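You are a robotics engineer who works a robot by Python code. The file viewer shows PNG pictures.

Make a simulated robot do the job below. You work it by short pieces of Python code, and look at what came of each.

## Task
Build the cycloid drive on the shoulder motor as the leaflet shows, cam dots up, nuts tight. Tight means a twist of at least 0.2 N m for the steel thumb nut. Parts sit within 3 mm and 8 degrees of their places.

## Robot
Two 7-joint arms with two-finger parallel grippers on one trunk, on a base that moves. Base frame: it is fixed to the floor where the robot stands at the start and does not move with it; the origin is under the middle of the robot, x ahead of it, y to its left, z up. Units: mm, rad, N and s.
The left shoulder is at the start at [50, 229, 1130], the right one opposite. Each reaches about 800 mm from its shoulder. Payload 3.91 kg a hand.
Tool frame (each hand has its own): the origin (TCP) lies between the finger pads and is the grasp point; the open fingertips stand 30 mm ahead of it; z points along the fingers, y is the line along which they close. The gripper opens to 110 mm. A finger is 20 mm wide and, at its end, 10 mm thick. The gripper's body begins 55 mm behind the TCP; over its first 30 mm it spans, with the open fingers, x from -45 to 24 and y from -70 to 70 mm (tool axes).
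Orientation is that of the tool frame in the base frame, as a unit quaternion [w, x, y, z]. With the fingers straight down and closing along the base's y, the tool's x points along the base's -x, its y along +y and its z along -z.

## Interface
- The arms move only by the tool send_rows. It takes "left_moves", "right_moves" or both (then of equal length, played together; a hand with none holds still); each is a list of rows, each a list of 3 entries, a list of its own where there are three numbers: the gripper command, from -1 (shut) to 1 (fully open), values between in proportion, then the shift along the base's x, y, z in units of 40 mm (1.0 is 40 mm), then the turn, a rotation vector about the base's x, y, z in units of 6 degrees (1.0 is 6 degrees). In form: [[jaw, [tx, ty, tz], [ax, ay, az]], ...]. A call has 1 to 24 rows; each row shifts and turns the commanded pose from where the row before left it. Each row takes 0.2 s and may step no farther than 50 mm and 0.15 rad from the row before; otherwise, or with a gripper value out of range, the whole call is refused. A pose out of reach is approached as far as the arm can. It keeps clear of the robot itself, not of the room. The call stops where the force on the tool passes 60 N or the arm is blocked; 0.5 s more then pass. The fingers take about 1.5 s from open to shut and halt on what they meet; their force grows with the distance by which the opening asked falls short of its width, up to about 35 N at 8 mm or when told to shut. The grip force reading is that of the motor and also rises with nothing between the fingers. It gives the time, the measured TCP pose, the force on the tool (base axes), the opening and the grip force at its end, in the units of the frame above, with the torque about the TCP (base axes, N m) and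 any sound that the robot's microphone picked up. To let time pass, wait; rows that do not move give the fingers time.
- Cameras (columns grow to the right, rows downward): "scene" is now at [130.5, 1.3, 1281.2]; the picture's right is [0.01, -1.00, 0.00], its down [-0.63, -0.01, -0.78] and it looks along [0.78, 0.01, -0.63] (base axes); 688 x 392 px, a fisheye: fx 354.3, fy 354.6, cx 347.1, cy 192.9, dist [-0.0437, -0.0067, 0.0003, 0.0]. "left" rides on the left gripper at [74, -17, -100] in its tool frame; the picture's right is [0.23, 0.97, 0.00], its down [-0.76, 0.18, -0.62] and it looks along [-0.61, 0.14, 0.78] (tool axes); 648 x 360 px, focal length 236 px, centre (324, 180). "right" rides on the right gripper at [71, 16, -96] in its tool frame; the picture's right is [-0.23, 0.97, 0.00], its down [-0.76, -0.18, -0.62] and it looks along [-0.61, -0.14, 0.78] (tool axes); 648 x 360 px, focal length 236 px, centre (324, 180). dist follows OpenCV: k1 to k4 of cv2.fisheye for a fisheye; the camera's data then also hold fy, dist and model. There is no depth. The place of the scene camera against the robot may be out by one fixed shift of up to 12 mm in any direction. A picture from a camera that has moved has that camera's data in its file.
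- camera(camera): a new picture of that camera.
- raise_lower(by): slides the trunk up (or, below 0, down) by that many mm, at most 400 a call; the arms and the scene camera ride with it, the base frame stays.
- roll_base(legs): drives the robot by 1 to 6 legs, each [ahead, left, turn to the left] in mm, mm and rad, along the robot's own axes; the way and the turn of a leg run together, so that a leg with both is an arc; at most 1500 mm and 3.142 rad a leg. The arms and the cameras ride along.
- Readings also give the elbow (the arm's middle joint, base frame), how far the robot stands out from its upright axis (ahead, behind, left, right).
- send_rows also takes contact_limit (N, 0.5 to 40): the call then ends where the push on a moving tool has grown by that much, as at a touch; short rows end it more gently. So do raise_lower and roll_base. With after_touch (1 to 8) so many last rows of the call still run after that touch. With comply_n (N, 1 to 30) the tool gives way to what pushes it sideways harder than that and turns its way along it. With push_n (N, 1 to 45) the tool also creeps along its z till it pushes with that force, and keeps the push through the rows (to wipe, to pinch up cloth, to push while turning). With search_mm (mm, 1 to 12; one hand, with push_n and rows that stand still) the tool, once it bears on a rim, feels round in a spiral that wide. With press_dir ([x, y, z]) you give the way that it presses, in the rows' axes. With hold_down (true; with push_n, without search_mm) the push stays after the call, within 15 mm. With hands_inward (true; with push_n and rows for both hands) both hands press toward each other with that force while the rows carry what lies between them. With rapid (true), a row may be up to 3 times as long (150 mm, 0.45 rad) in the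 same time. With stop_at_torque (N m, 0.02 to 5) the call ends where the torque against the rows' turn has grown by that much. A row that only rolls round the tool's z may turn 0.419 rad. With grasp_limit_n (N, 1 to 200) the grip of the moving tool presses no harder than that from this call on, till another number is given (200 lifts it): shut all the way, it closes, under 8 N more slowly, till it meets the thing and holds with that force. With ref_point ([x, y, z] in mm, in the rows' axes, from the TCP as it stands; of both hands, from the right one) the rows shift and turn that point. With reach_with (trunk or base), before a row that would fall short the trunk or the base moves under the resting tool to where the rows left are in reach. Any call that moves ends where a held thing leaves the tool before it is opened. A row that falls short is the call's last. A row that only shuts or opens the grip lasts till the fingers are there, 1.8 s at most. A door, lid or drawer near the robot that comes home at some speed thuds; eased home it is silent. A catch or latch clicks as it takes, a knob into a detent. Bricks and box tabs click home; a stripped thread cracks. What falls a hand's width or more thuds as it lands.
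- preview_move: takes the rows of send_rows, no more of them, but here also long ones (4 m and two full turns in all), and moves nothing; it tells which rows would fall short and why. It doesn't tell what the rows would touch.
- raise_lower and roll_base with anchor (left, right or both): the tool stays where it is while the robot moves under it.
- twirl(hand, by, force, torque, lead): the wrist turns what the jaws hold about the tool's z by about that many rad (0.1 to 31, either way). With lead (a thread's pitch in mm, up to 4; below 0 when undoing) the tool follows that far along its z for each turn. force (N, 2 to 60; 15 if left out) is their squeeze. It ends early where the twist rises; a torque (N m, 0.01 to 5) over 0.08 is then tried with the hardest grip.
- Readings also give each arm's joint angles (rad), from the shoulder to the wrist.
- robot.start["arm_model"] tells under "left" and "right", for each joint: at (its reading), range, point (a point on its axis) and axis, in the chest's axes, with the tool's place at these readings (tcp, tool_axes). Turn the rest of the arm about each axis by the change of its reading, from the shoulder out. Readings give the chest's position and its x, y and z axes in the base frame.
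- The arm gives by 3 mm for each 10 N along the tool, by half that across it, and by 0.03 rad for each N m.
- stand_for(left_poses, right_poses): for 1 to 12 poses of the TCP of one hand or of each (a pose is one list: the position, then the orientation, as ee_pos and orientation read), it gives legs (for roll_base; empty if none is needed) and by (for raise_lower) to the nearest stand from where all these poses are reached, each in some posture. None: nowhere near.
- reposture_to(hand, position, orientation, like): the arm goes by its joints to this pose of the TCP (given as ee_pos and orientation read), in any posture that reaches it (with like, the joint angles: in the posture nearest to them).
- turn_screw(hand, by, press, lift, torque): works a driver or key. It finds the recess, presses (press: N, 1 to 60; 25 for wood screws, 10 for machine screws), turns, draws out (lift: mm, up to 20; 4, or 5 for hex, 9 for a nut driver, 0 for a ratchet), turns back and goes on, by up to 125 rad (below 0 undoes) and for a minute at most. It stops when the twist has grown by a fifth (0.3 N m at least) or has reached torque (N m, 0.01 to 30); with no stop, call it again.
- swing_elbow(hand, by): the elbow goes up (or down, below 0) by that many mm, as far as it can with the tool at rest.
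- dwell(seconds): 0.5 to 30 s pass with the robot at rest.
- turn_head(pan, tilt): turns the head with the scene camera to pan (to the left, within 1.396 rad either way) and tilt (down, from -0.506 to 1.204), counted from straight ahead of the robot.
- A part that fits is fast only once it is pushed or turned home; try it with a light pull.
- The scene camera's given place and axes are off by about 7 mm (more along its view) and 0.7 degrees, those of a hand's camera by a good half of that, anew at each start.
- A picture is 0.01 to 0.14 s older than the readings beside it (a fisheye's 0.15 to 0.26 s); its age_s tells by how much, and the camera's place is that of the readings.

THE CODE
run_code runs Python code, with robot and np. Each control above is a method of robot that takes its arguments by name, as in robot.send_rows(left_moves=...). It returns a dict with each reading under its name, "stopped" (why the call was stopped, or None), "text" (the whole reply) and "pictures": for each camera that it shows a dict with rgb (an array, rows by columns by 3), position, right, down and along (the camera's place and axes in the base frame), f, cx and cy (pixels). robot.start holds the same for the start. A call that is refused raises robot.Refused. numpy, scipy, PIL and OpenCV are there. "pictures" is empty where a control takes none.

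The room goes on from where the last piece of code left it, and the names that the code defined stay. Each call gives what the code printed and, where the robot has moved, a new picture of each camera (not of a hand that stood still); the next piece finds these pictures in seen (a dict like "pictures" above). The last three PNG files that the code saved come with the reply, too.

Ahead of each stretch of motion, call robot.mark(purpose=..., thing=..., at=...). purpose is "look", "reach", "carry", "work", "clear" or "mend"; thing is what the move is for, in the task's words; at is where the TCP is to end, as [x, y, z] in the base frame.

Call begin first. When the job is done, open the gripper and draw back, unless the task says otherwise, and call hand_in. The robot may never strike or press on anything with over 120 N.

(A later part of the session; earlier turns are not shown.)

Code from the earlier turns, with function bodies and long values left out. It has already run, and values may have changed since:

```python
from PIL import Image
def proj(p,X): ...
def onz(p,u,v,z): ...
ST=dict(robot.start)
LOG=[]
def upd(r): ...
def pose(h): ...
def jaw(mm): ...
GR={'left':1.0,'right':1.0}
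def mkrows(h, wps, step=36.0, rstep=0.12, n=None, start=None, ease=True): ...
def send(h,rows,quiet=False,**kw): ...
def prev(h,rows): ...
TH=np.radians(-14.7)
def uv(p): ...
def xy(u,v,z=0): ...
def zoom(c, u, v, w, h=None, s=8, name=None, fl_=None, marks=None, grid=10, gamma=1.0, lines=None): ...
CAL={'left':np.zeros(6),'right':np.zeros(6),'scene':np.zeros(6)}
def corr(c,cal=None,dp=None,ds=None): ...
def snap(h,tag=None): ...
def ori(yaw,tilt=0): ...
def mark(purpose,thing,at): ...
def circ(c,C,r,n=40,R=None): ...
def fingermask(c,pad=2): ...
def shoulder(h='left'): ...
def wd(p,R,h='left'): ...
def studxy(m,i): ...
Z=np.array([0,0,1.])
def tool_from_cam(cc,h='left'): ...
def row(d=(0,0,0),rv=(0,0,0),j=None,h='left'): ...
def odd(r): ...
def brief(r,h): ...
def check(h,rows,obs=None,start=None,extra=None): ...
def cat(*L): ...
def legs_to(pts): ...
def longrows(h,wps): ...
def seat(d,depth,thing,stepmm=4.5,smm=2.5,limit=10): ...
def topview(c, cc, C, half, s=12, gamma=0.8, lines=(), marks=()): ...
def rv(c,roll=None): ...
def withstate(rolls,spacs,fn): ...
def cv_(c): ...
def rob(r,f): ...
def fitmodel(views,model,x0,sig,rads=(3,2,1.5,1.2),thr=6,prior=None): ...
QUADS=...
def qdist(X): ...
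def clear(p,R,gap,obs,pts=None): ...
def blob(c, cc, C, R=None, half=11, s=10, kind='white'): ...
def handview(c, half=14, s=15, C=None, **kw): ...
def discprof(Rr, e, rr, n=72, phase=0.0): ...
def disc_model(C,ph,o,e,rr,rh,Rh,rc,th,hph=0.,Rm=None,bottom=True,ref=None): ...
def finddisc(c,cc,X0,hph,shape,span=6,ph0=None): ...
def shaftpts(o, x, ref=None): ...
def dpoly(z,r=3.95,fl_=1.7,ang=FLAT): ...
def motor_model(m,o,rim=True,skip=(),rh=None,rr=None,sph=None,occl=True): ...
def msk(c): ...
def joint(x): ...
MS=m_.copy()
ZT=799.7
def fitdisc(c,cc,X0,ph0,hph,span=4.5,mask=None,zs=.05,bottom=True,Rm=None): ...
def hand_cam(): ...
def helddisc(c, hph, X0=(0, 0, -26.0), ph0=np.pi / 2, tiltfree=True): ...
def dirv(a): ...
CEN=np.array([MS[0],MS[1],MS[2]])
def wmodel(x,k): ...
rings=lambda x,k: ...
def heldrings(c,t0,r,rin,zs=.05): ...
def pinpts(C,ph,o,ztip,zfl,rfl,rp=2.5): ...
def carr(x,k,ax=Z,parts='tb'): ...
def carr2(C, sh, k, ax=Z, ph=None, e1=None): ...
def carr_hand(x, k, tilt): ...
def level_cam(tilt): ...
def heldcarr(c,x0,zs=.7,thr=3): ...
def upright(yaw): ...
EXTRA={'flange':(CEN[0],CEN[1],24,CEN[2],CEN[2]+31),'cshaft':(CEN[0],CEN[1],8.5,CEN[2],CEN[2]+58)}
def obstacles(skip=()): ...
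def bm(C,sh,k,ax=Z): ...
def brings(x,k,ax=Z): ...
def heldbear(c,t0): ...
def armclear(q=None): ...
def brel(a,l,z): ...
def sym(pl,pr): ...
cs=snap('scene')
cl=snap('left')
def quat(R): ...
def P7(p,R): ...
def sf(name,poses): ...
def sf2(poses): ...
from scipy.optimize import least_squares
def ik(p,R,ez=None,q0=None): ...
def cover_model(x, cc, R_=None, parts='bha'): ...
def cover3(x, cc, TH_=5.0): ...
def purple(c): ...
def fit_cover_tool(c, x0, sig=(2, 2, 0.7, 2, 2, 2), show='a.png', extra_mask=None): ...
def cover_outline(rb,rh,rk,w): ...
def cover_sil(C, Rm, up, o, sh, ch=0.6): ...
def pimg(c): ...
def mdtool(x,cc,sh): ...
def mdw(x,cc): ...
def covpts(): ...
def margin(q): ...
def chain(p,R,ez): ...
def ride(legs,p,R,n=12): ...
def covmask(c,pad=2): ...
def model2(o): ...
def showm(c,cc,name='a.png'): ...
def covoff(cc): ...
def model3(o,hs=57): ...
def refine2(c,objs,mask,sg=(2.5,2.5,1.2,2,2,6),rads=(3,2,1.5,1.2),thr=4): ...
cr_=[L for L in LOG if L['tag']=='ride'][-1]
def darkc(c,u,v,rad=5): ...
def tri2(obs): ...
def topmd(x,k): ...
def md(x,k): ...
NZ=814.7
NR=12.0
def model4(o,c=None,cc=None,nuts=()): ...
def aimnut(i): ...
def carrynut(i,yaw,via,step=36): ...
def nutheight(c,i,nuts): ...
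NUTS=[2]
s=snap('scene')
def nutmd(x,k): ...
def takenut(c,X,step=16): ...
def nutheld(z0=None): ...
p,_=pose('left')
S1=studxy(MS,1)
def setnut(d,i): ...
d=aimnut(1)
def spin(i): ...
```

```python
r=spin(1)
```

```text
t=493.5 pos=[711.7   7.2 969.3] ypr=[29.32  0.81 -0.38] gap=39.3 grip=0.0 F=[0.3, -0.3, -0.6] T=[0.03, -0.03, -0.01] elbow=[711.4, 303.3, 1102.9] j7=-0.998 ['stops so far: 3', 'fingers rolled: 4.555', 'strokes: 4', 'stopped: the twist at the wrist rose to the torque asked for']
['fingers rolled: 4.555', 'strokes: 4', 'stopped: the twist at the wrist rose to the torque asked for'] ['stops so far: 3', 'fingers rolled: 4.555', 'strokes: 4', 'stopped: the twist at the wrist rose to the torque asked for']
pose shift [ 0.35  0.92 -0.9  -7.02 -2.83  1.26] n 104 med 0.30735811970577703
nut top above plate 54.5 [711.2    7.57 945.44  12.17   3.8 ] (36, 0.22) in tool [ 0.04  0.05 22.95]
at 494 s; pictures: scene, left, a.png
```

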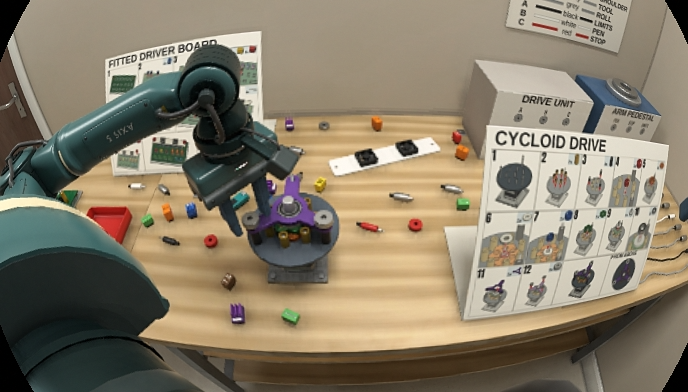

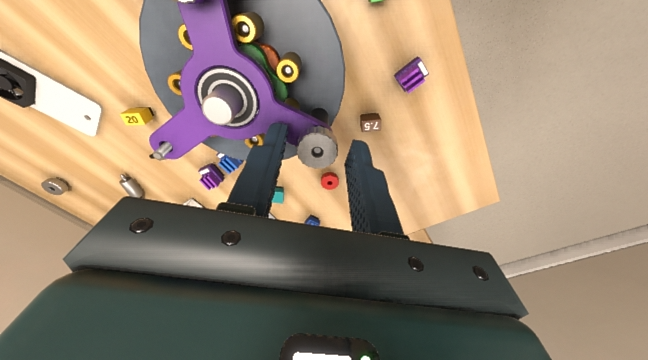

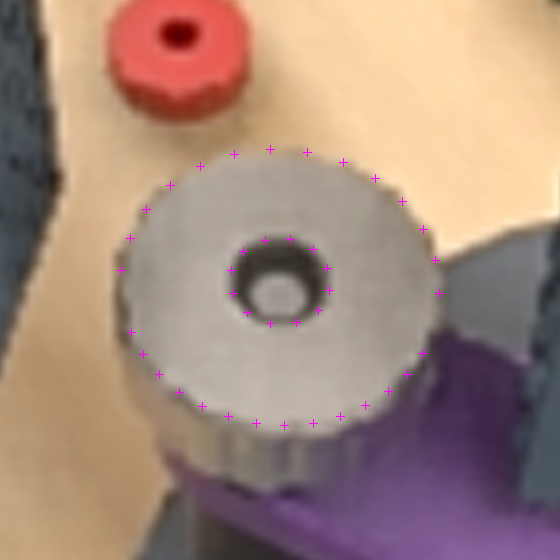

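```python
NUTS=[2,1]; EXTRA['nutB']=(S1[0],S1[1],13,CEN[2]+40,CEN[2]+55.2)
X3=np.array([1074,-181,NZ]); V=[]
for i,L in enumerate(LOG):
    if L['hand']=='left' and L['stand']==6:
        k=corr(L); 
        if (X3-k['position'])@k['along']<50: continue
        u_,v_=proj(k,X3)[0]
        if 15<u_<630 and 15<v_<340 and fingermask(L,14)[int(v_),int(u_)]==0: V.append((L,k,fingermask(L,2)))
x,sd,q=fitmodel(V,topmd,[*X3,12,3.65],[8,8,.01,.01,.01],rads=(6,4,3,2)); print(len(V),x.round(1),q,uv(x[:3])); N3=x[:3].copy()
k=corr(cl); ln=[[xy(u_,v_,ZT) for v_ in np.linspace(-100,200,10)] for u_ in(1140,1150,1160,1170)]
Image.fromarray(zoom(cl,320,205,160,60,8,gamma=0.8,grid=0,lines=[proj(k,np.array(l)) for l in ln]+[circ(k,N3,12)])).save('a.png')
L=V[0][0]; k=V[0][1]; u_,v_=proj(k,N3)[0]
Image.fromarray(zoom(L,u_+40,v_+30,180,130,6,gamma=0.8,grid=0,lines=[proj(k,np.array(l)) for l in ln]+[circ(k,N3,12)])).save('b.png')
k=corr(cr_); u_,v_=proj(k,N3)[0]
Image.fromarray(zoom(cr_,110,150,220,160,5,gamma=0.8,grid=0,lines=[proj(k,np.array(l)) for l in ln]+[circ(k,N3,12)])).save('c.png')
```

```text
8 [1073.8 -181.6  814.7   12.     3.6] (300, 0.47) [1084.69   96.84]
at 494 s; pictures: a.png, b.png, c.png
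```

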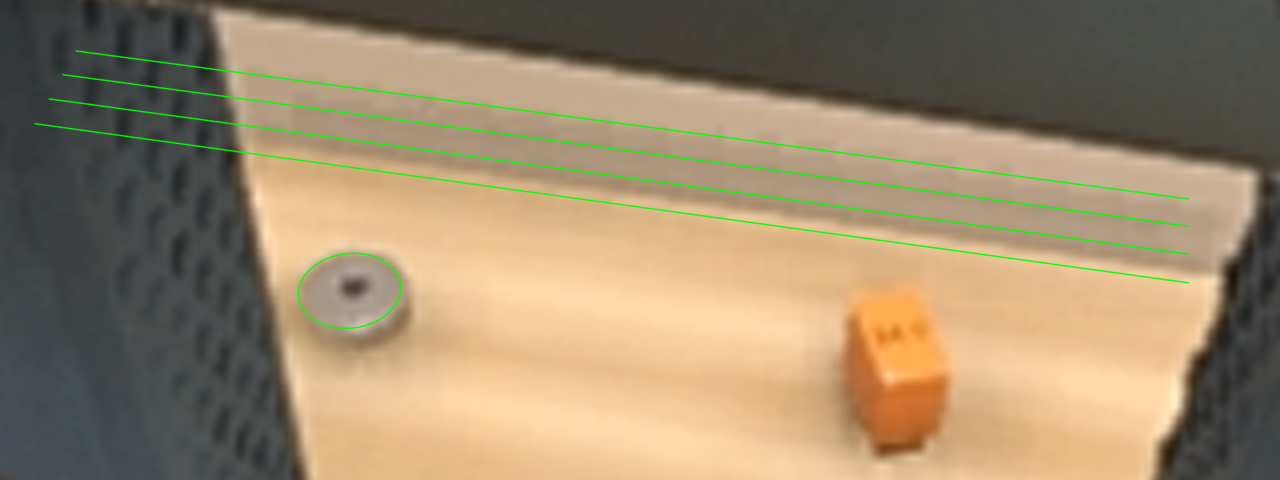

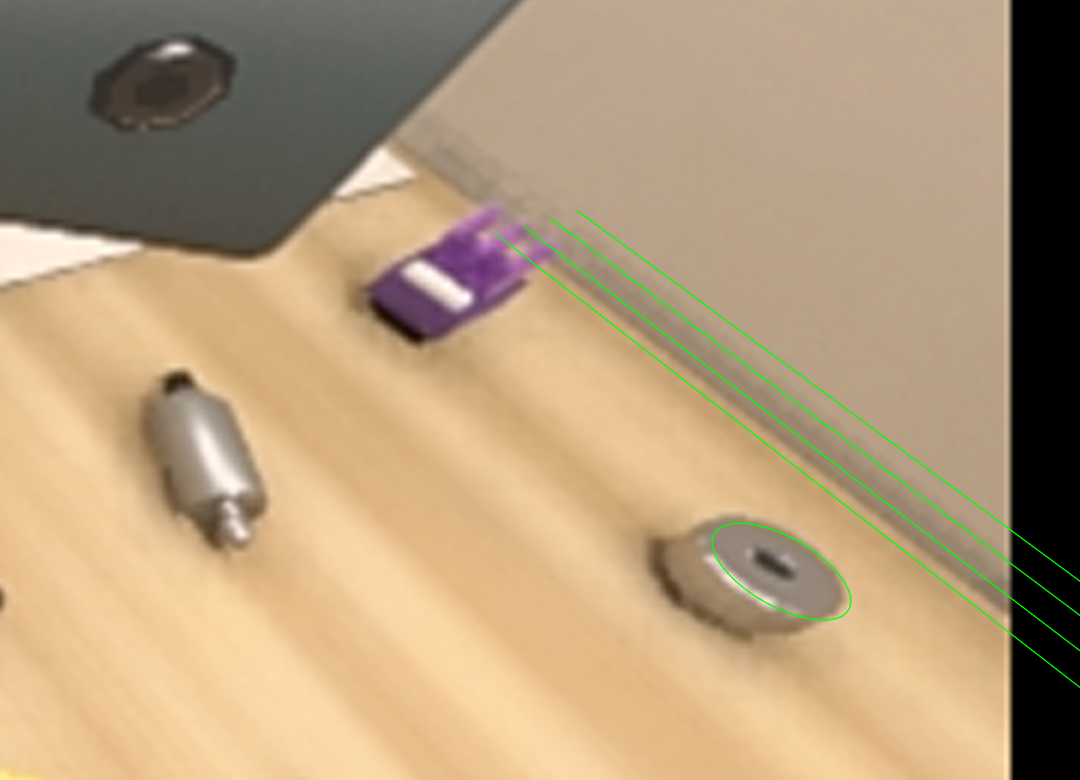

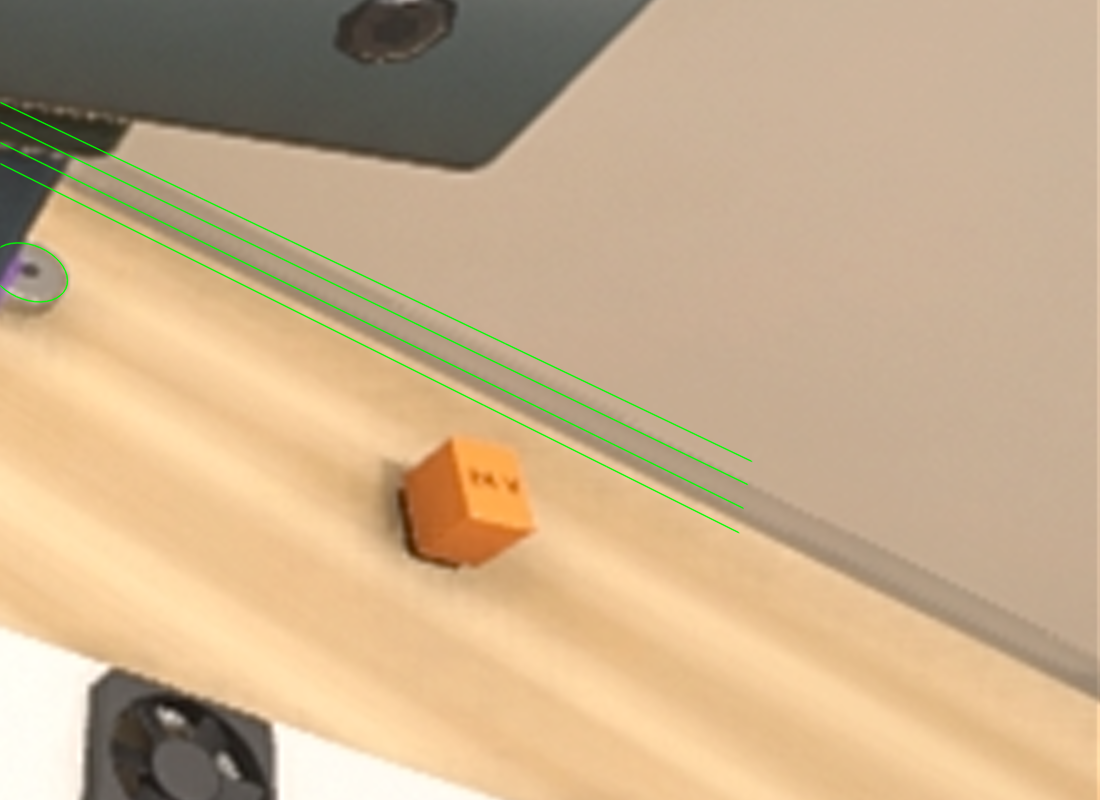

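```python
QUADS['wall']=(xy(1148,-400,800),xy(1148,600,800)-xy(1148,-400,800),np.array([0,0,900.]))
p,R_=pose('left'); R=ori(-10); g3=N3+Z*19; GR['left']=jaw(39)
rows=mkrows('left',[(p+Z*26,None,None),(p+np.array([50,-12,34]),ori(18),None),(xy(935,112,960),R,None)],step=36,rstep=0.13)
pv=prev('left',rows); ok=check('left',rows); print(pv, clear(g3,R,39,obstacles()))
legs=legs_to([(298,45,-57)]); print(legs,[np.round(b_) for _,_,b_ in ride(legs,p,R_,5)])
assert ok>4 and 'every row' in pv
mark('reach','steel thumb nut',g3); r=send('left',rows)
r=upd(robot.roll_base(legs=legs,anchor='left')); brief(r,'left'); print(odd(r)); STAND=7
b=ST['robot x, y, heading']; print(uv([b[0],b[1],0]),np.degrees(b[2]-TH),armclear(), uv(shoulder()), shoulder()[2],wd(g3,R))
rows=mkrows('left',[(g3+Z*48-xy(25,0,0),R,None),(g3+Z*30,R,None)],step=30); print(check('left',rows),prev('left',rows+[row([0,0,-15])]*2))
```

```text
rows 10 min clearance (6.7, 'nutB') at row 0.0 wrist dist 285 544
every row is in reach (7.6, 'wall')
[[48.561583274191854, 8.66150154763412, -0.5144010736799344]] [array([266.,  68.]), array([275.,  63.]), array([283.,  58.]), array([291.,  52.]), array([298.,  45.])]
t=496.1 pos=[ 932.8 -129.8  958.7] ypr=[-9.87 -0.12 -0.1 ] gap=39.3 grip=0.1 F=[-0.2, 0.1, 0.6] T=[0.01, -0.02, -0.03] elbow=[756.8, 112.3, 1101.8] j7=-2.304 ['stops so far: 3']
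t=500.7 pos=[ 932.8 -130.   958.5] ypr=[-9.76 -0.12 -0.1 ] gap=39.3 grip=0.2 F=[0.0, -0.5, -0.3] T=[0.01, 0.01, 0.01] elbow=[805.3, 128.8, 1232.0] j7=-2.143 ['stops so far: 3']
['stops so far: 3']
[298.59  39.36] -57.148907509405234 {'upper': (287, 'leaflet'), 'fore': (168, 'wall'), 'elbow': (324, 'leaflet2'), 'wrist': (142, 'leaflet2')} [517.83 124.55] 1167.49 585
rows 7 min clearance (7.6, 'wall') at row 6.5 wrist dist 425 579
7.6 every row is in reach
at 501 s; pictures: scene, right, left
```

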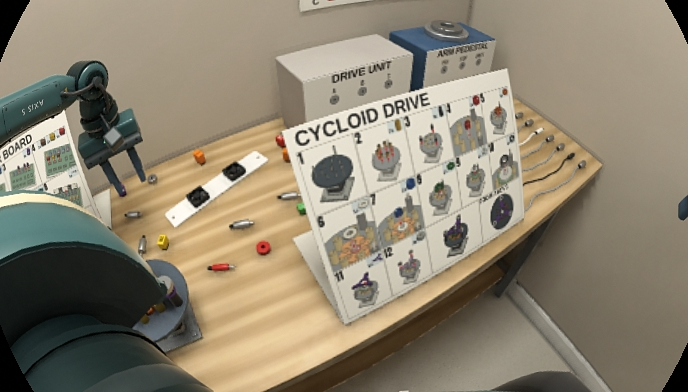

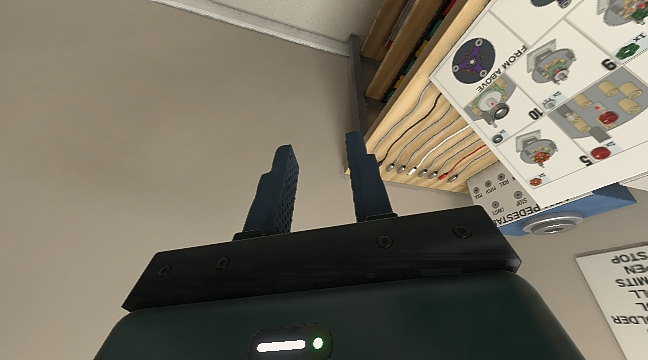

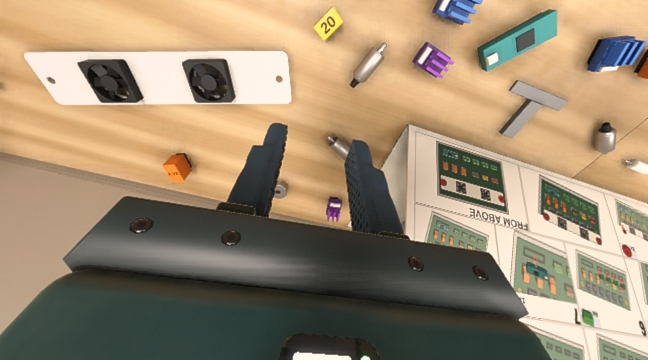

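```python
R=ori(-13.5); rows=mkrows('left',[(g3+Z*48-xy(36,0,0),R,None),(g3+Z*32-xy(12,0,0),R,None)],step=30)
pv=prev('left',rows+[row(list(xy(12,0,0)-Z*16)),row([0,0,-16])]); ok=check('left',rows); print(pv,clear(g3,R,39,obstacles())); assert ok>8 and 'every row' in pv
r=send('left',rows); print(armclear(),ST['chest position'])
cn3=snap('left','hover'); cc=corr(cn3)
Image.fromarray(zoom(cn3,*proj(cc,N3)[0],140,110,7,gamma=0.9,grid=0,lines=[circ(cc,N3,12)])).save('a.png')
```

```text
rows 7 min clearance (23.8, 'wall') at row 6.5 wrist dist 425 567
every row is in reach (11.8, 'wall')
t=502.5 pos=[1062.2 -176.9  867.2] ypr=[-13.55   0.21  -0.14] gap=39.3 grip=0.0 F=[0.5, -0.1, 0.5] T=[0.0, -0.01, -0.03] elbow=[838.0, 13.9, 1116.6] j7=-2.613 ['stops so far: 3']
{'upper': (223, 'leaflet2'), 'fore': (30, 'wall'), 'elbow': (215, 'leaflet2'), 'wrist': (12, 'wall')} [299.2, -34.4, 1167.5]
at 502 s; pictures: scene, left, a.png
```

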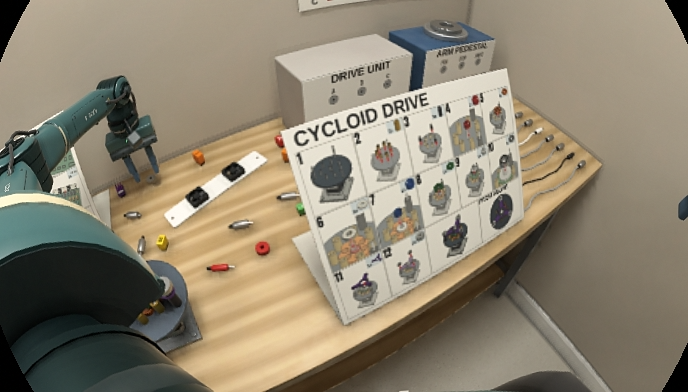

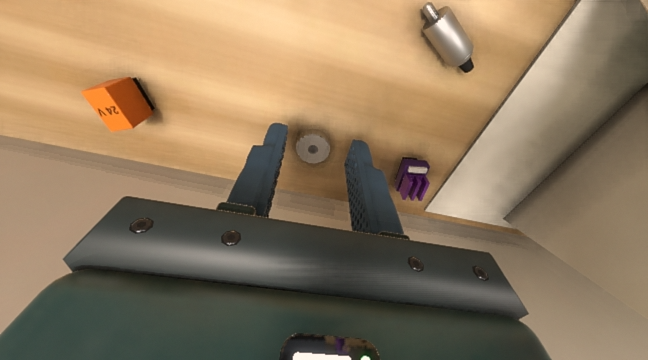

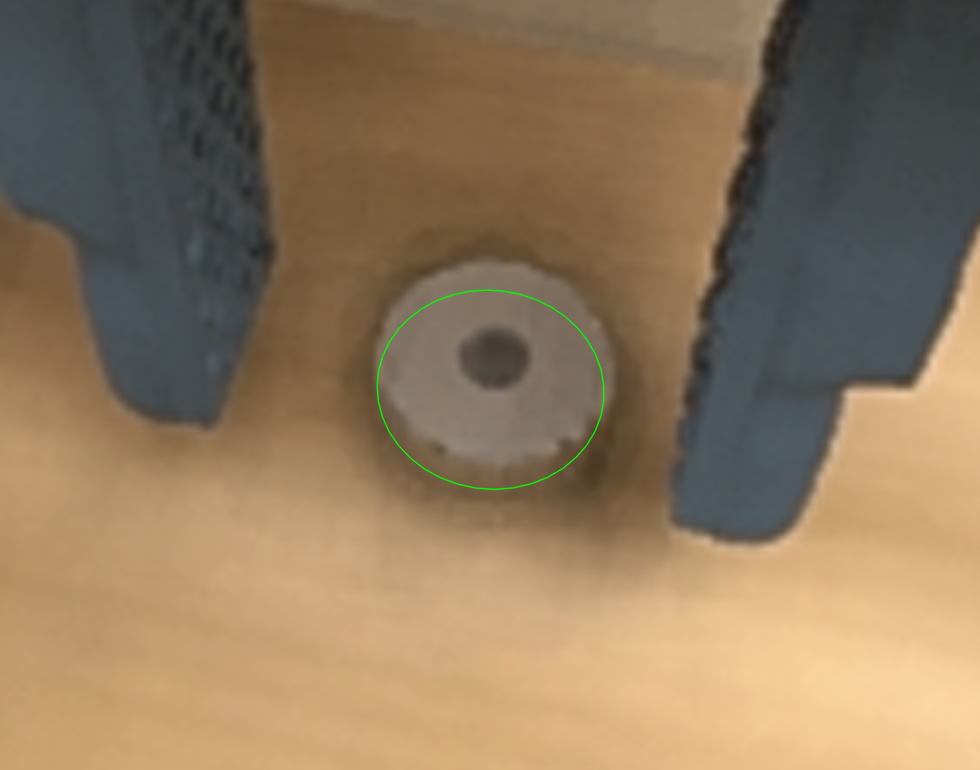

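```python
sn=snap('scene'); ids=[i for i,L in enumerate(LOG) if L['hand'] in('scene','right')]
X0=xy(1170,-350,1090)
best={}
for i in ids:
    L=LOG[i]; key=(L['hand'],)+tuple(np.round(np.array(L['position'])/25).astype(int))
    best[key]=i
print([(i,LOG[i]['hand'],np.round(uv(LOG[i]['position'])),round(LOG[i]['position'][2])) for i in best.values()])
k1=corr(cs); k2=corr(s)
Xa,e=tri2([(k1,(401.5,53.5)),(k2,(508,28))]); print(Xa,uv(Xa),e)
ims=[];use=[]
for i in best.values():
    L=LOG[i]; k=corr(L) if L['hand'] in CAL else L
    if (Xa-k['position'])@k['along']<50: continue
    u_,v_=proj(k,Xa)[0]; H,W=L['rgb'].shape[:2]
    if 5<u_<W-5 and 3<v_<H-5:
        use.append((i,round(u_),round(v_))); a=np.pad(L['rgb'],((20,20),(20,20),(0,0)))[int(round(v_)):int(round(v_))+41,int(round(u_)):int(round(u_))+41]; ims.append(np.array(Image.fromarray(a).resize((328,328),Image.BICUBIC)))
print(use)
while len(ims)%4: ims.append(np.zeros_like(ims[0]))
Image.fromarray(np.vstack([np.hstack(ims[i:i+4]) for i in range(0,len(ims),4)])).save('a.png')
```

```text
[(0, 'right', array([ 522., -111.]), 1103), (5, 'scene', array([126.,  34.]), 1281), (11, 'scene', array([424., 210.]), 1274), (4, 'right', array([488., -88.]), 1184), (7, 'right', array([335., -84.]), 1212), (40, 'scene', array([424., 210.]), 1364), (96, 'scene', array([420., 168.]), 1364), (98, 'scene', array([330., -44.]), 1389), (100, 'scene', array([411., -12.]), 1421), (102, 'right', array([ 388., -320.]), 1331), (121, 'scene', array([377.,  52.]), 1304), (128, 'scene', array([395., -32.]), 1307)]
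[1063.8  -666.68 1056.78] [1198.15 -374.92] [array([1.51, 0.77]), array([-1.39, -1.01])]
[(0, 231, 295), (5, 571, 61), (11, 563, 33), (4, 410, 265), (40, 555, 62), (96, 545, 60), (98, 16, 68), (100, 403, 54), (102, 600, 182), (121, 507, 27), (128, 301, 13)]
at 502 s; pictures: a.png
```

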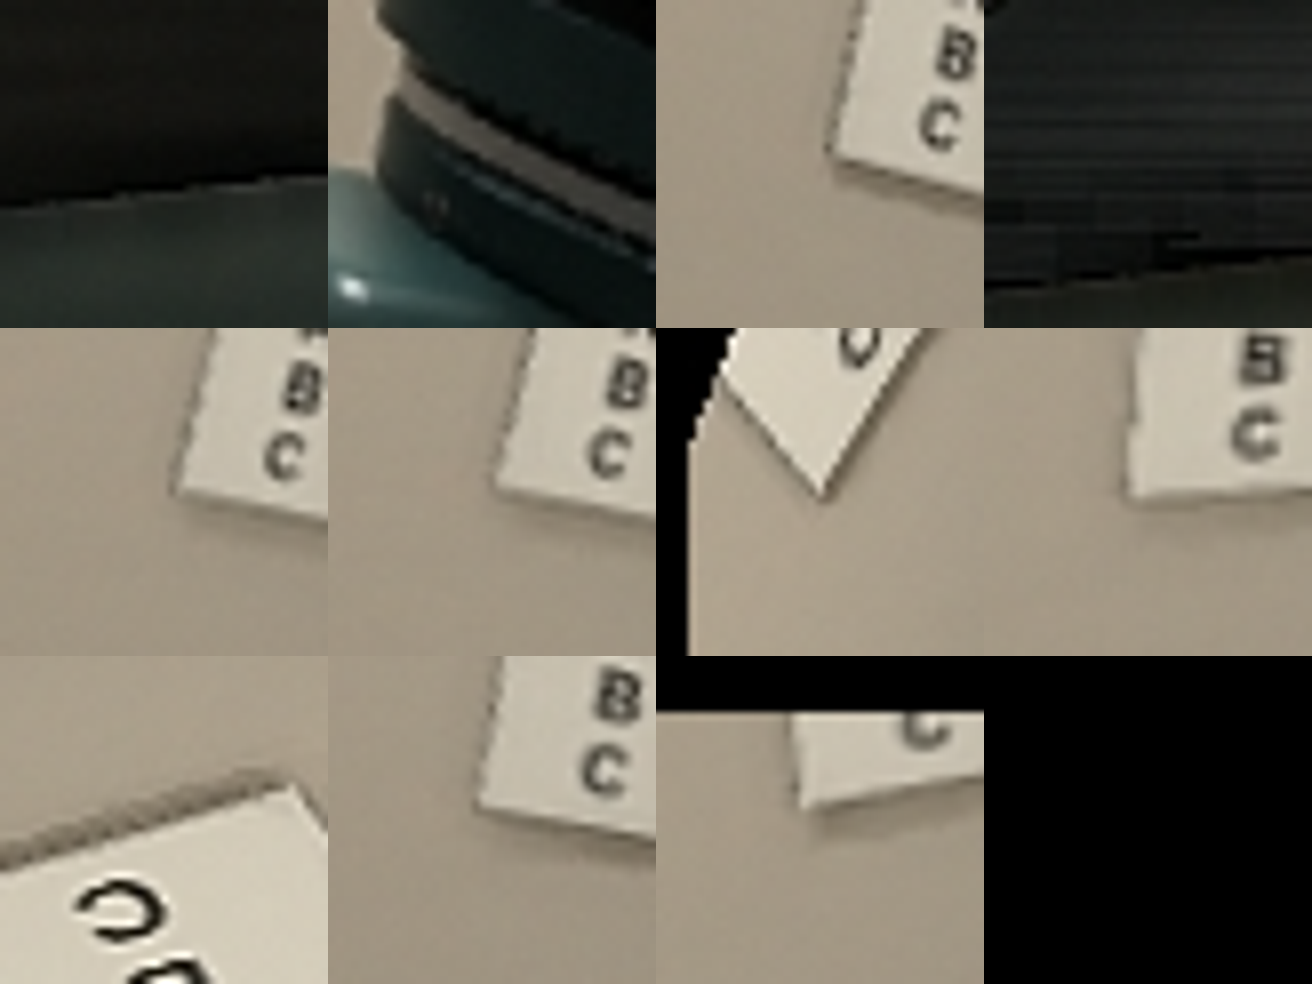

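```python
pk={11:(836-656,155),40:(181,488-328),96:(500-328,486-328),98:(820-656,494-328),100:(1131-984,496-328),102:(294,788-656),121:(481-328,804-656),128:(803-656,808-656)}
U={i:(u_,v_) for i,u_,v_ in use}; obs=[]
for i,(a,b_) in pk.items():
    L=LOG[i]; k=corr(L) if L['hand'] in CAL else L; obs.append((k,(U[i][0]-20+a/8-0.5,U[i][1]-20+b_/8-0.5)))
for sel in(obs,[o for o,i in zip(obs,pk) if i not in(102,98)],[o for o,i in zip(obs,pk) if i in(102,40,96,11)]):
    so=least_squares(lambda X:np.concatenate([proj(k,X)[0]-q for k,q in sel]),Xa); print(uv(so.x).round(),so.x[2].round(),so.fun.round(1))
cc=corr(cn3); X=onz(cc,*darkc(cn3,313,149,6),NZ)
for zs in(.01,4):
    x,sd,q=fitmodel([(cn3,cc,fingermask(cn3,1))],nutmd,[X[0],X[1],NZ,NR,3.65],[3,3,zs,.3 if zs<1 else .01,.2 if zs<1 else .03],rads=(2,1.5,1.2),thr=3); print(x.round(2),q,uv(x[:3]))
print(tool_from_cam(cc)[0])
Image.fromarray(zoom(cn3,*proj(cc,x[:3])[0],60,60,12,gamma=1,grid=0,marks=fitmodel.E[0])).save('a.png')
```

```text
[1155. -349.] 1075.0 [ 0.5 -0.4  0.4  0.3  0.4  0.4 -2.2  2.1  0.2  0.6 -0.7  1.   0.4  0.1 -0.2 -0. ]
[1161. -352.] 1073.0 [-0.1 -0.5 -0.1  0.  -0.1  0.1  0.2  0.3  0.3  0.1 -0.1 -0. ]
[1155. -348.] 1074.0 [-0.  -0.3 -0.1  0.4 -0.1  0.5  0.1  0.5]
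[1077.09 -182.2   814.7    12.46    3.72] (42, 0.18) [1088.07   97.08]
[1073.89 -181.85  820.11   12.      3.64] (42, 0.17) [1084.88   96.61]
[1061.9  -177.84  866.94]
at 502 s; pictures: a.png
```

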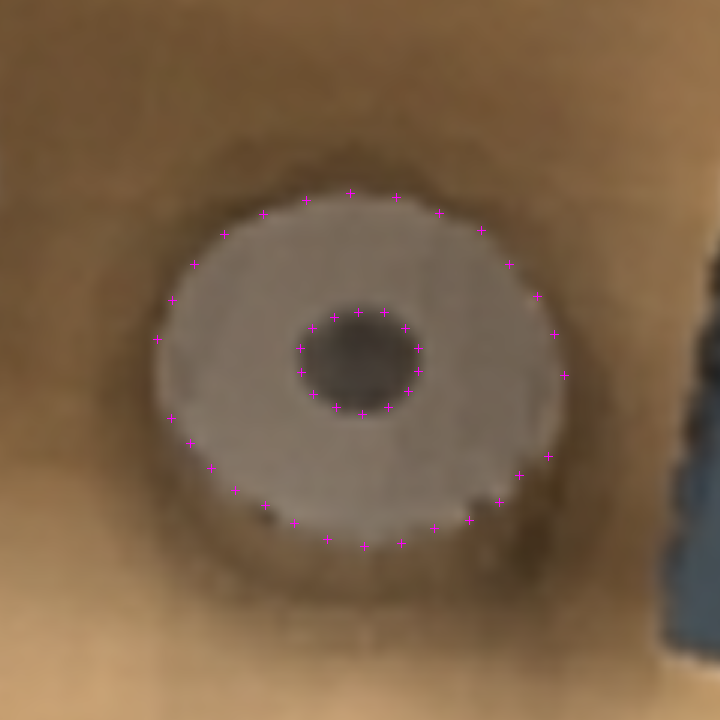

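```python
QUADS['wall']=(xy(1158,-400,800),xy(1158,600,800)-xy(1158,-400,800),np.array([0,0,900.]))
p,Rt=tool_from_cam(cc); g=np.array([1076.6,-182.15,NZ])-Rt[:,2]*19.0; d=g-p; p0,_=pose('left'); print(d)
rows=mkrows('left',[(p0+d*[1,1,0.45],None,None),(p0+d,None,None)],step=12); pv=prev('left',rows); print(pv); assert 'every row' in pv
mark('reach','steel thumb nut',g); r=send('left',rows+[row(),row(j=-1)],contact_limit=6); print(armclear(),ST['chest position'])
Image.fromarray(nutheld()).save('a.png')
```

```text
[ 14.79  -4.28 -33.24]
every row is in reach
t=505.2 pos=[1076.6 -181.2  832.6] ypr=[-13.55   0.1   -0.13] gap=24.2 grip=35.4 F=[-0.2, -0.3, 0.1] T=[0.0, 0.03, 0.01] elbow=[833.6, -22.5, 1094.7] j7=-2.73 ['stops so far: 3']
{'upper': (210, 'leaflet2'), 'fore': (24, 'wall'), 'elbow': (203, 'leaflet2'), 'wrist': (10, 'wall')} [299.2, -34.4, 1167.5]
held top [-0.13  0.   18.19 12.3   3.85] [0.14 0.07 0.2  0.07 0.06] (31, 0.23) z0 18.249262971560256
at 505 s; pictures: scene, left, a.png
```

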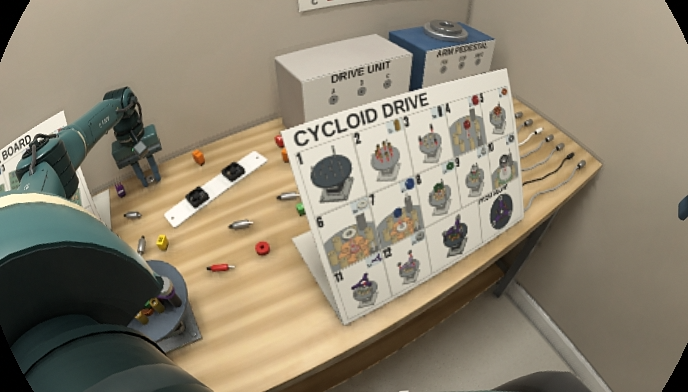

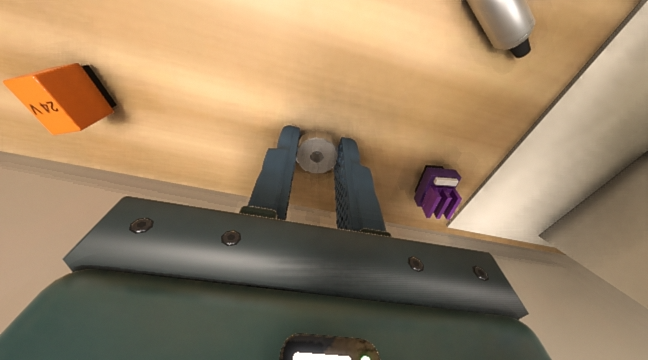

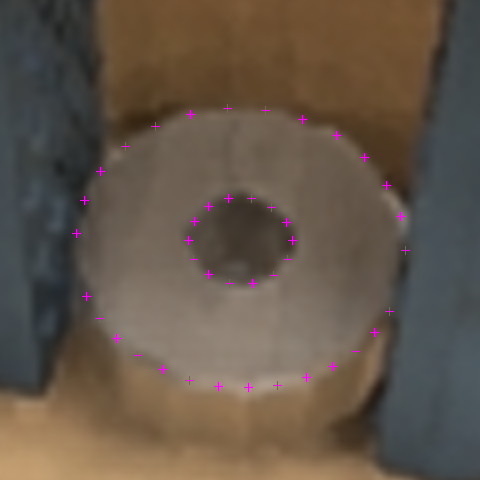

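```python
p,_=pose('left'); S3=studxy(MS,0); ps=S3+Z*80
via=[(p+Z*45-xy(28,0,0),None,None),(xy(920,118,965),ori(30),None),(S3+Z*106+xy(18,-2,0),ori(62),None)]
lr=longrows('left',[(via[0][0],pose('left')[1]),(via[1][0],ori(30)),(via[2][0],ori(62)),(ps,ori(65)),(ps,ori(88)),(ps,ori(10)),(ps,ori(-67))]); print(prev('left',lr))
assert 'every row' in prev('left',lr)
d=carrynut(0,65,via); print(armclear())
```

```text
every row is in reach
rows 15 min clearance (5.0, 's3') at row 14.5 wrist dist 257 582
every row is in reach
t=508.8 pos=[783.8 -64.7 981.2] ypr=[64.84 -0.38  0.17] gap=24.2 grip=35.7 F=[-0.3, -0.7, 0.4] T=[-0.01, -0.02, 0.02] elbow=[718.0, 191.8, 1311.2] j7=-0.614 ['stops so far: 3']
pose shift [0.72 0.59 0.2  1.11 0.46 3.64] n 99 med 0.21637758627712483
offset [ 0.42 -0.74 -5.68] lean [-0.08  0.55]
{'upper': (287, 'leaflet'), 'fore': (240, 'leaflet'), 'elbow': (449, 'leaflet2'), 'wrist': (222, 'leaflet')}
at 509 s; pictures: scene, left, a.png
```

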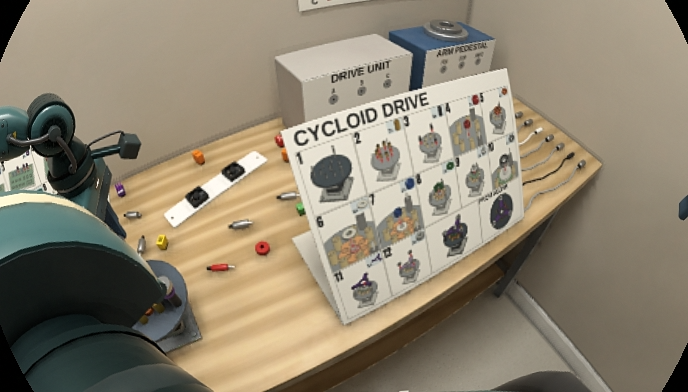

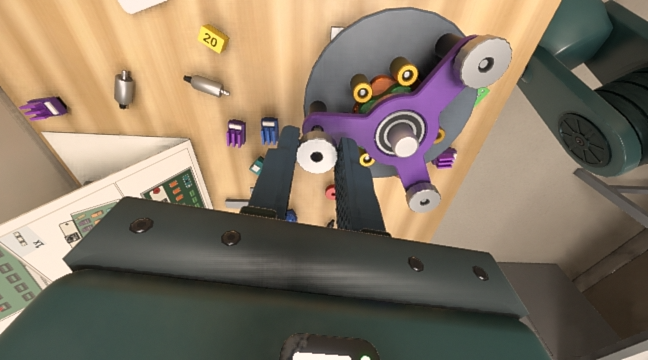

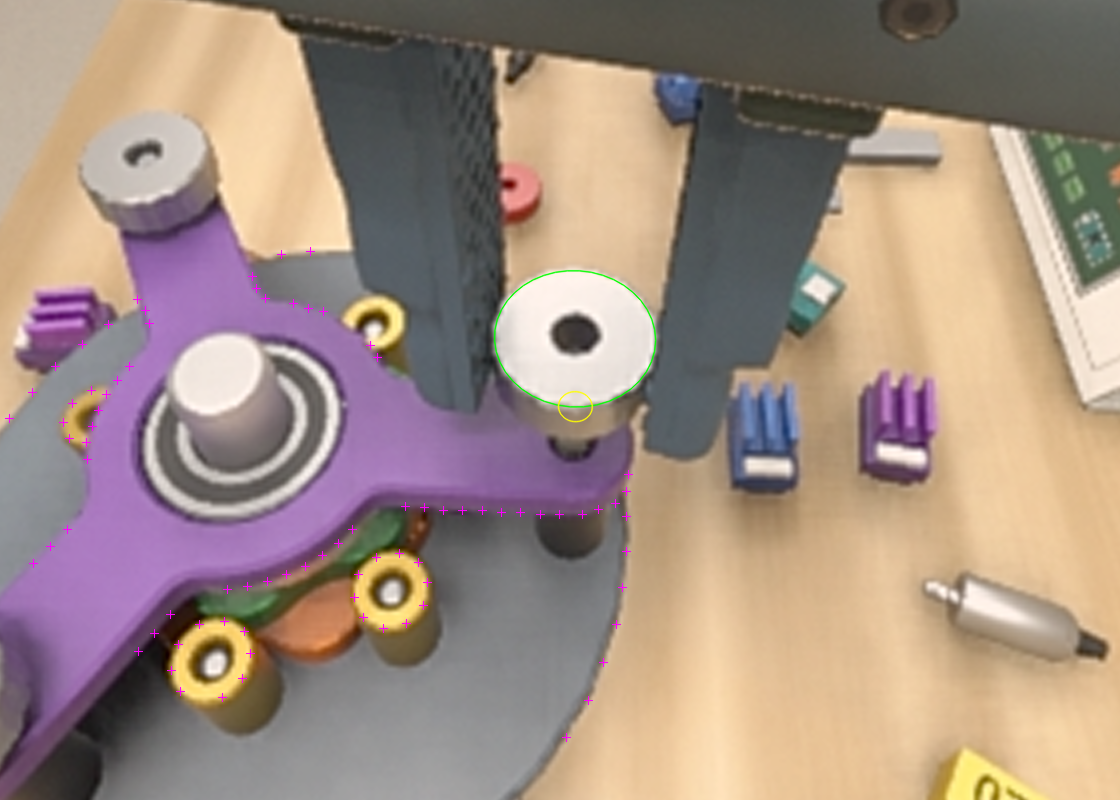

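```python
dep=setnut(d*[0.8,0.7,1],0); d=aimnut(0)
```

```text
t=510.7 pos=[784.4 -65.3 969.9] ypr=[64.84 -0.22  0.13] gap=24.2 grip=34.9 F=[-2.3, -1.1, 0.3] T=[-0.08, 0.01, -0.01] elbow=[723.0, 188.5, 1308.6] j7=-0.595 ['stops so far: 3', "stopped in row 7 (left hand): the force on the tool changed by as much as was asked; the commanded pose now lies on the row's line, as far along as the tool got"]
moved [  0.6  -0.6 -11.3] below the stud tip by 5.619752888676999 stopped in row 7 (left hand): the force on the tool changed by as much as was asked; the commanded pose now lies on the row's line, as far along as the tool got
pose shift [ 1.06  1.23 -1.05  1.14  0.53  3.83] n 94 med 0.3333911982854784
offset [0.53 0.28 7.21] lean [-0.24  0.41]
at 511 s; pictures: scene, left, a.png
```

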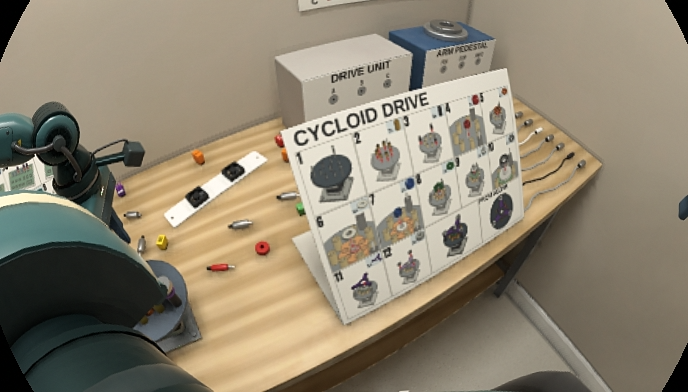

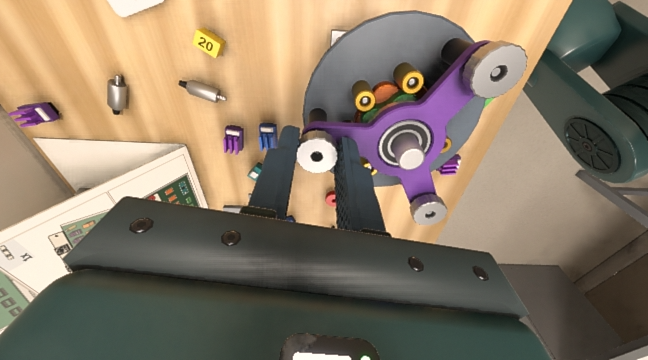

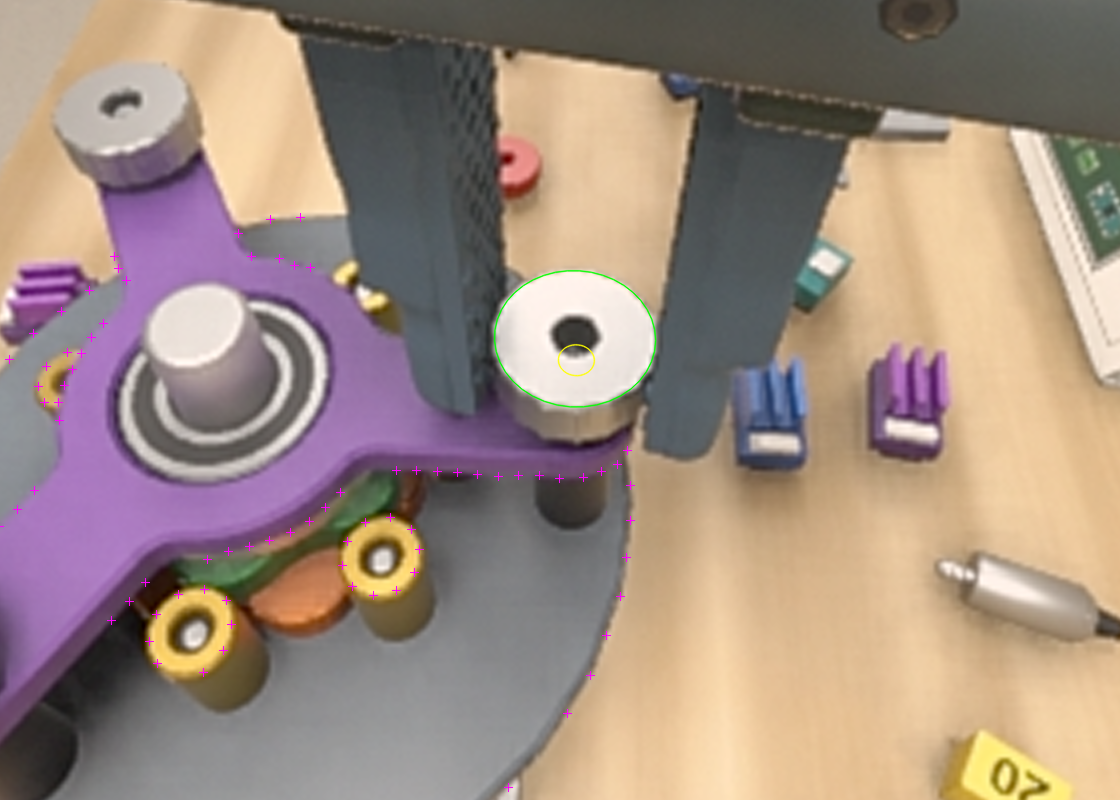

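```python
r=spin(0)
```

```text
t=578.9 pos=[785.  -64.3 963.9] ypr=[-55.18   0.11   0.46] gap=38.6 grip=0.0 F=[0.1, -0.2, -0.2] T=[-0.01, 0.0, 0.02] elbow=[726.2, 177.6, 1319.4] j7=-2.684 ['stops so far: 3', 'fingers rolled: 20.944', 'strokes: 8']
['fingers rolled: 20.944', 'strokes: 8'] ['stops so far: 3', 'fingers rolled: 20.944', 'strokes: 8']
pose shift [ 0.09  1.3  -0.53 -3.33  0.13 -0.56] n 65 med 0.34332883649791146
nut top above plate 55.25 [783.99 -64.48 946.18  12.21   3.76] (33, 0.16) in tool [-0.37  0.24 18.64]
at 579 s; pictures: scene, left, a.png
```

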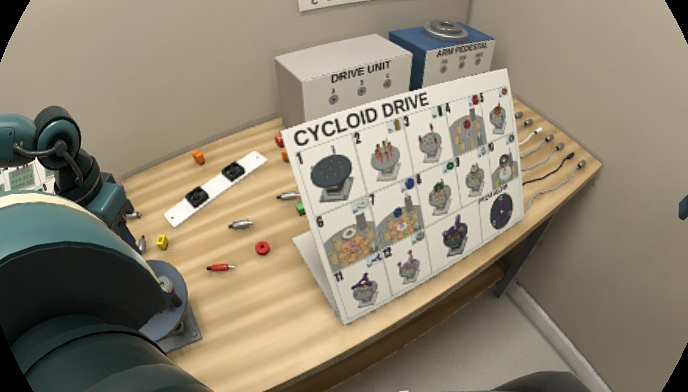

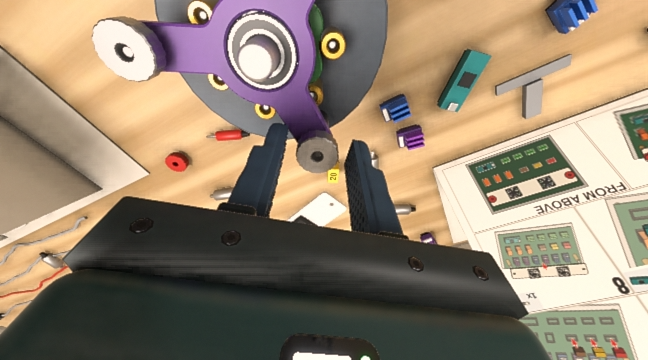

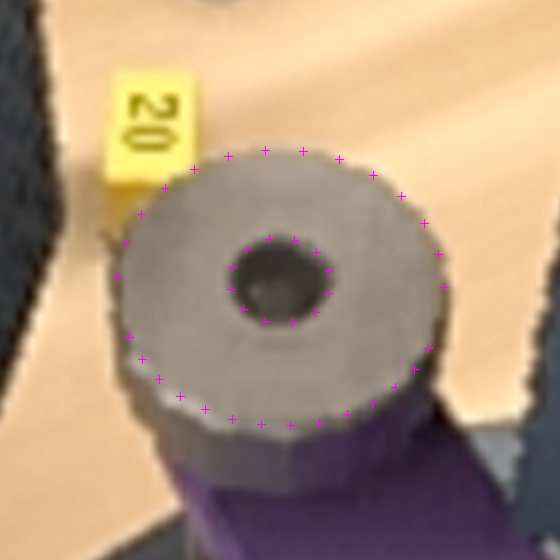

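```python
r=spin(0)
```

```text
t=654.4 pos=[785.5 -64.4 963.7] ypr=[31.58 -0.99 -0.28] gap=39.4 grip=0.1 F=[0.2, -0.4, -0.9] T=[-0.01, 0.0, 0.01] elbow=[722.2, 155.1, 1349.4] j7=-1.182 ['stops so far: 3', 'fingers rolled: 17.296', 'strokes: 8', 'stopped: the twist at the wrist rose to the torque asked for']
['fingers rolled: 17.296', 'strokes: 8', 'stopped: the twist at the wrist rose to the torque asked for'] ['stops so far: 3', 'fingers rolled: 17.296', 'strokes: 8', 'stopped: the twist at the wrist rose to the torque asked for']
pose shift [ 0.24  1.65  0.1  -0.3  -1.2   2.4 ] n 86 med 0.301308145194956
nut top above plate 54.89 [783.72 -64.33 945.83  12.11   3.81] (35, 0.16) in tool [ 0.52  0.25 17.49]
at 654 s; pictures: scene, left, a.png
```

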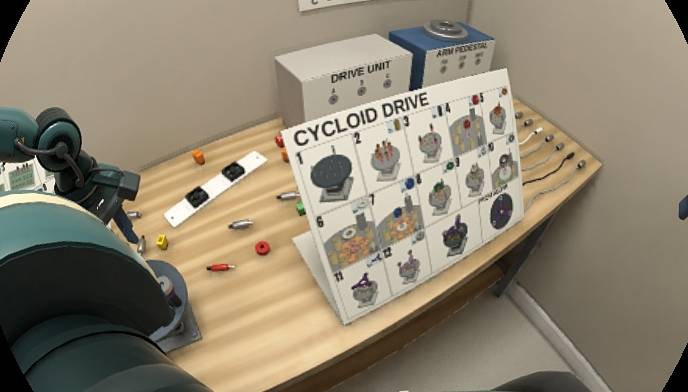

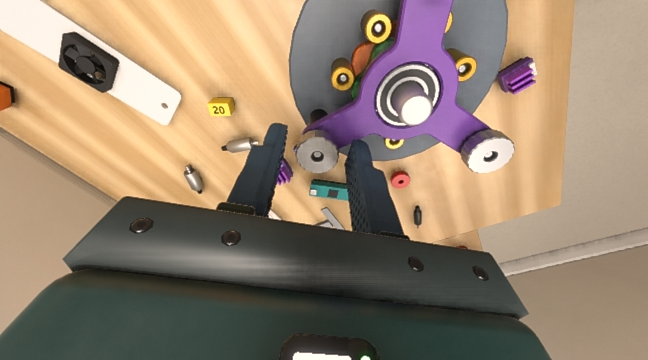

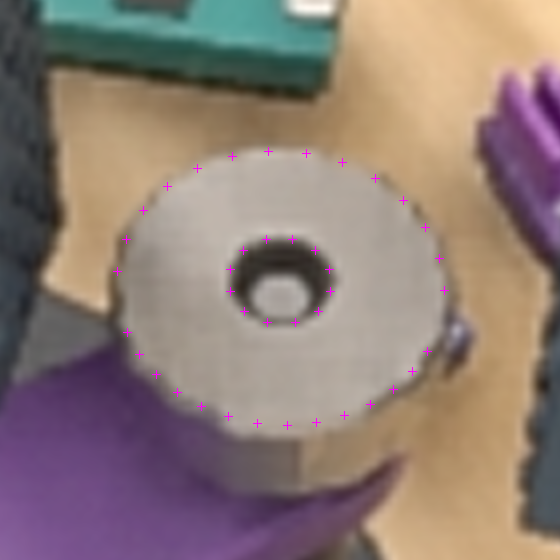

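```python
cz=LOG[-1]; k=corr(cz); ims=[]
def nz(L,i,w=64,sc_=7):
    k=corr(L); u_,v_=proj(k,studxy(MS,i)+Z*51)[0]; return zoom(L,u_,v_,w,w,sc_,gamma=.8,grid=0)
aims=[L for L in LOG if L['tag']=='aim' and L['stand']==7]; tw=[L for L in LOG if L['tag']=='twirl']
top=np.hstack([nz(cz,0),nz(cz,1),nz(aims[-1],0)]); bot_=np.hstack([nz(tw[0],2),nz(tw[3],1),nz(tw[4],0)])
Image.fromarray(np.vstack([top,bot_])).save('a.png')
```

```text
at 654 s; pictures: a.png
```

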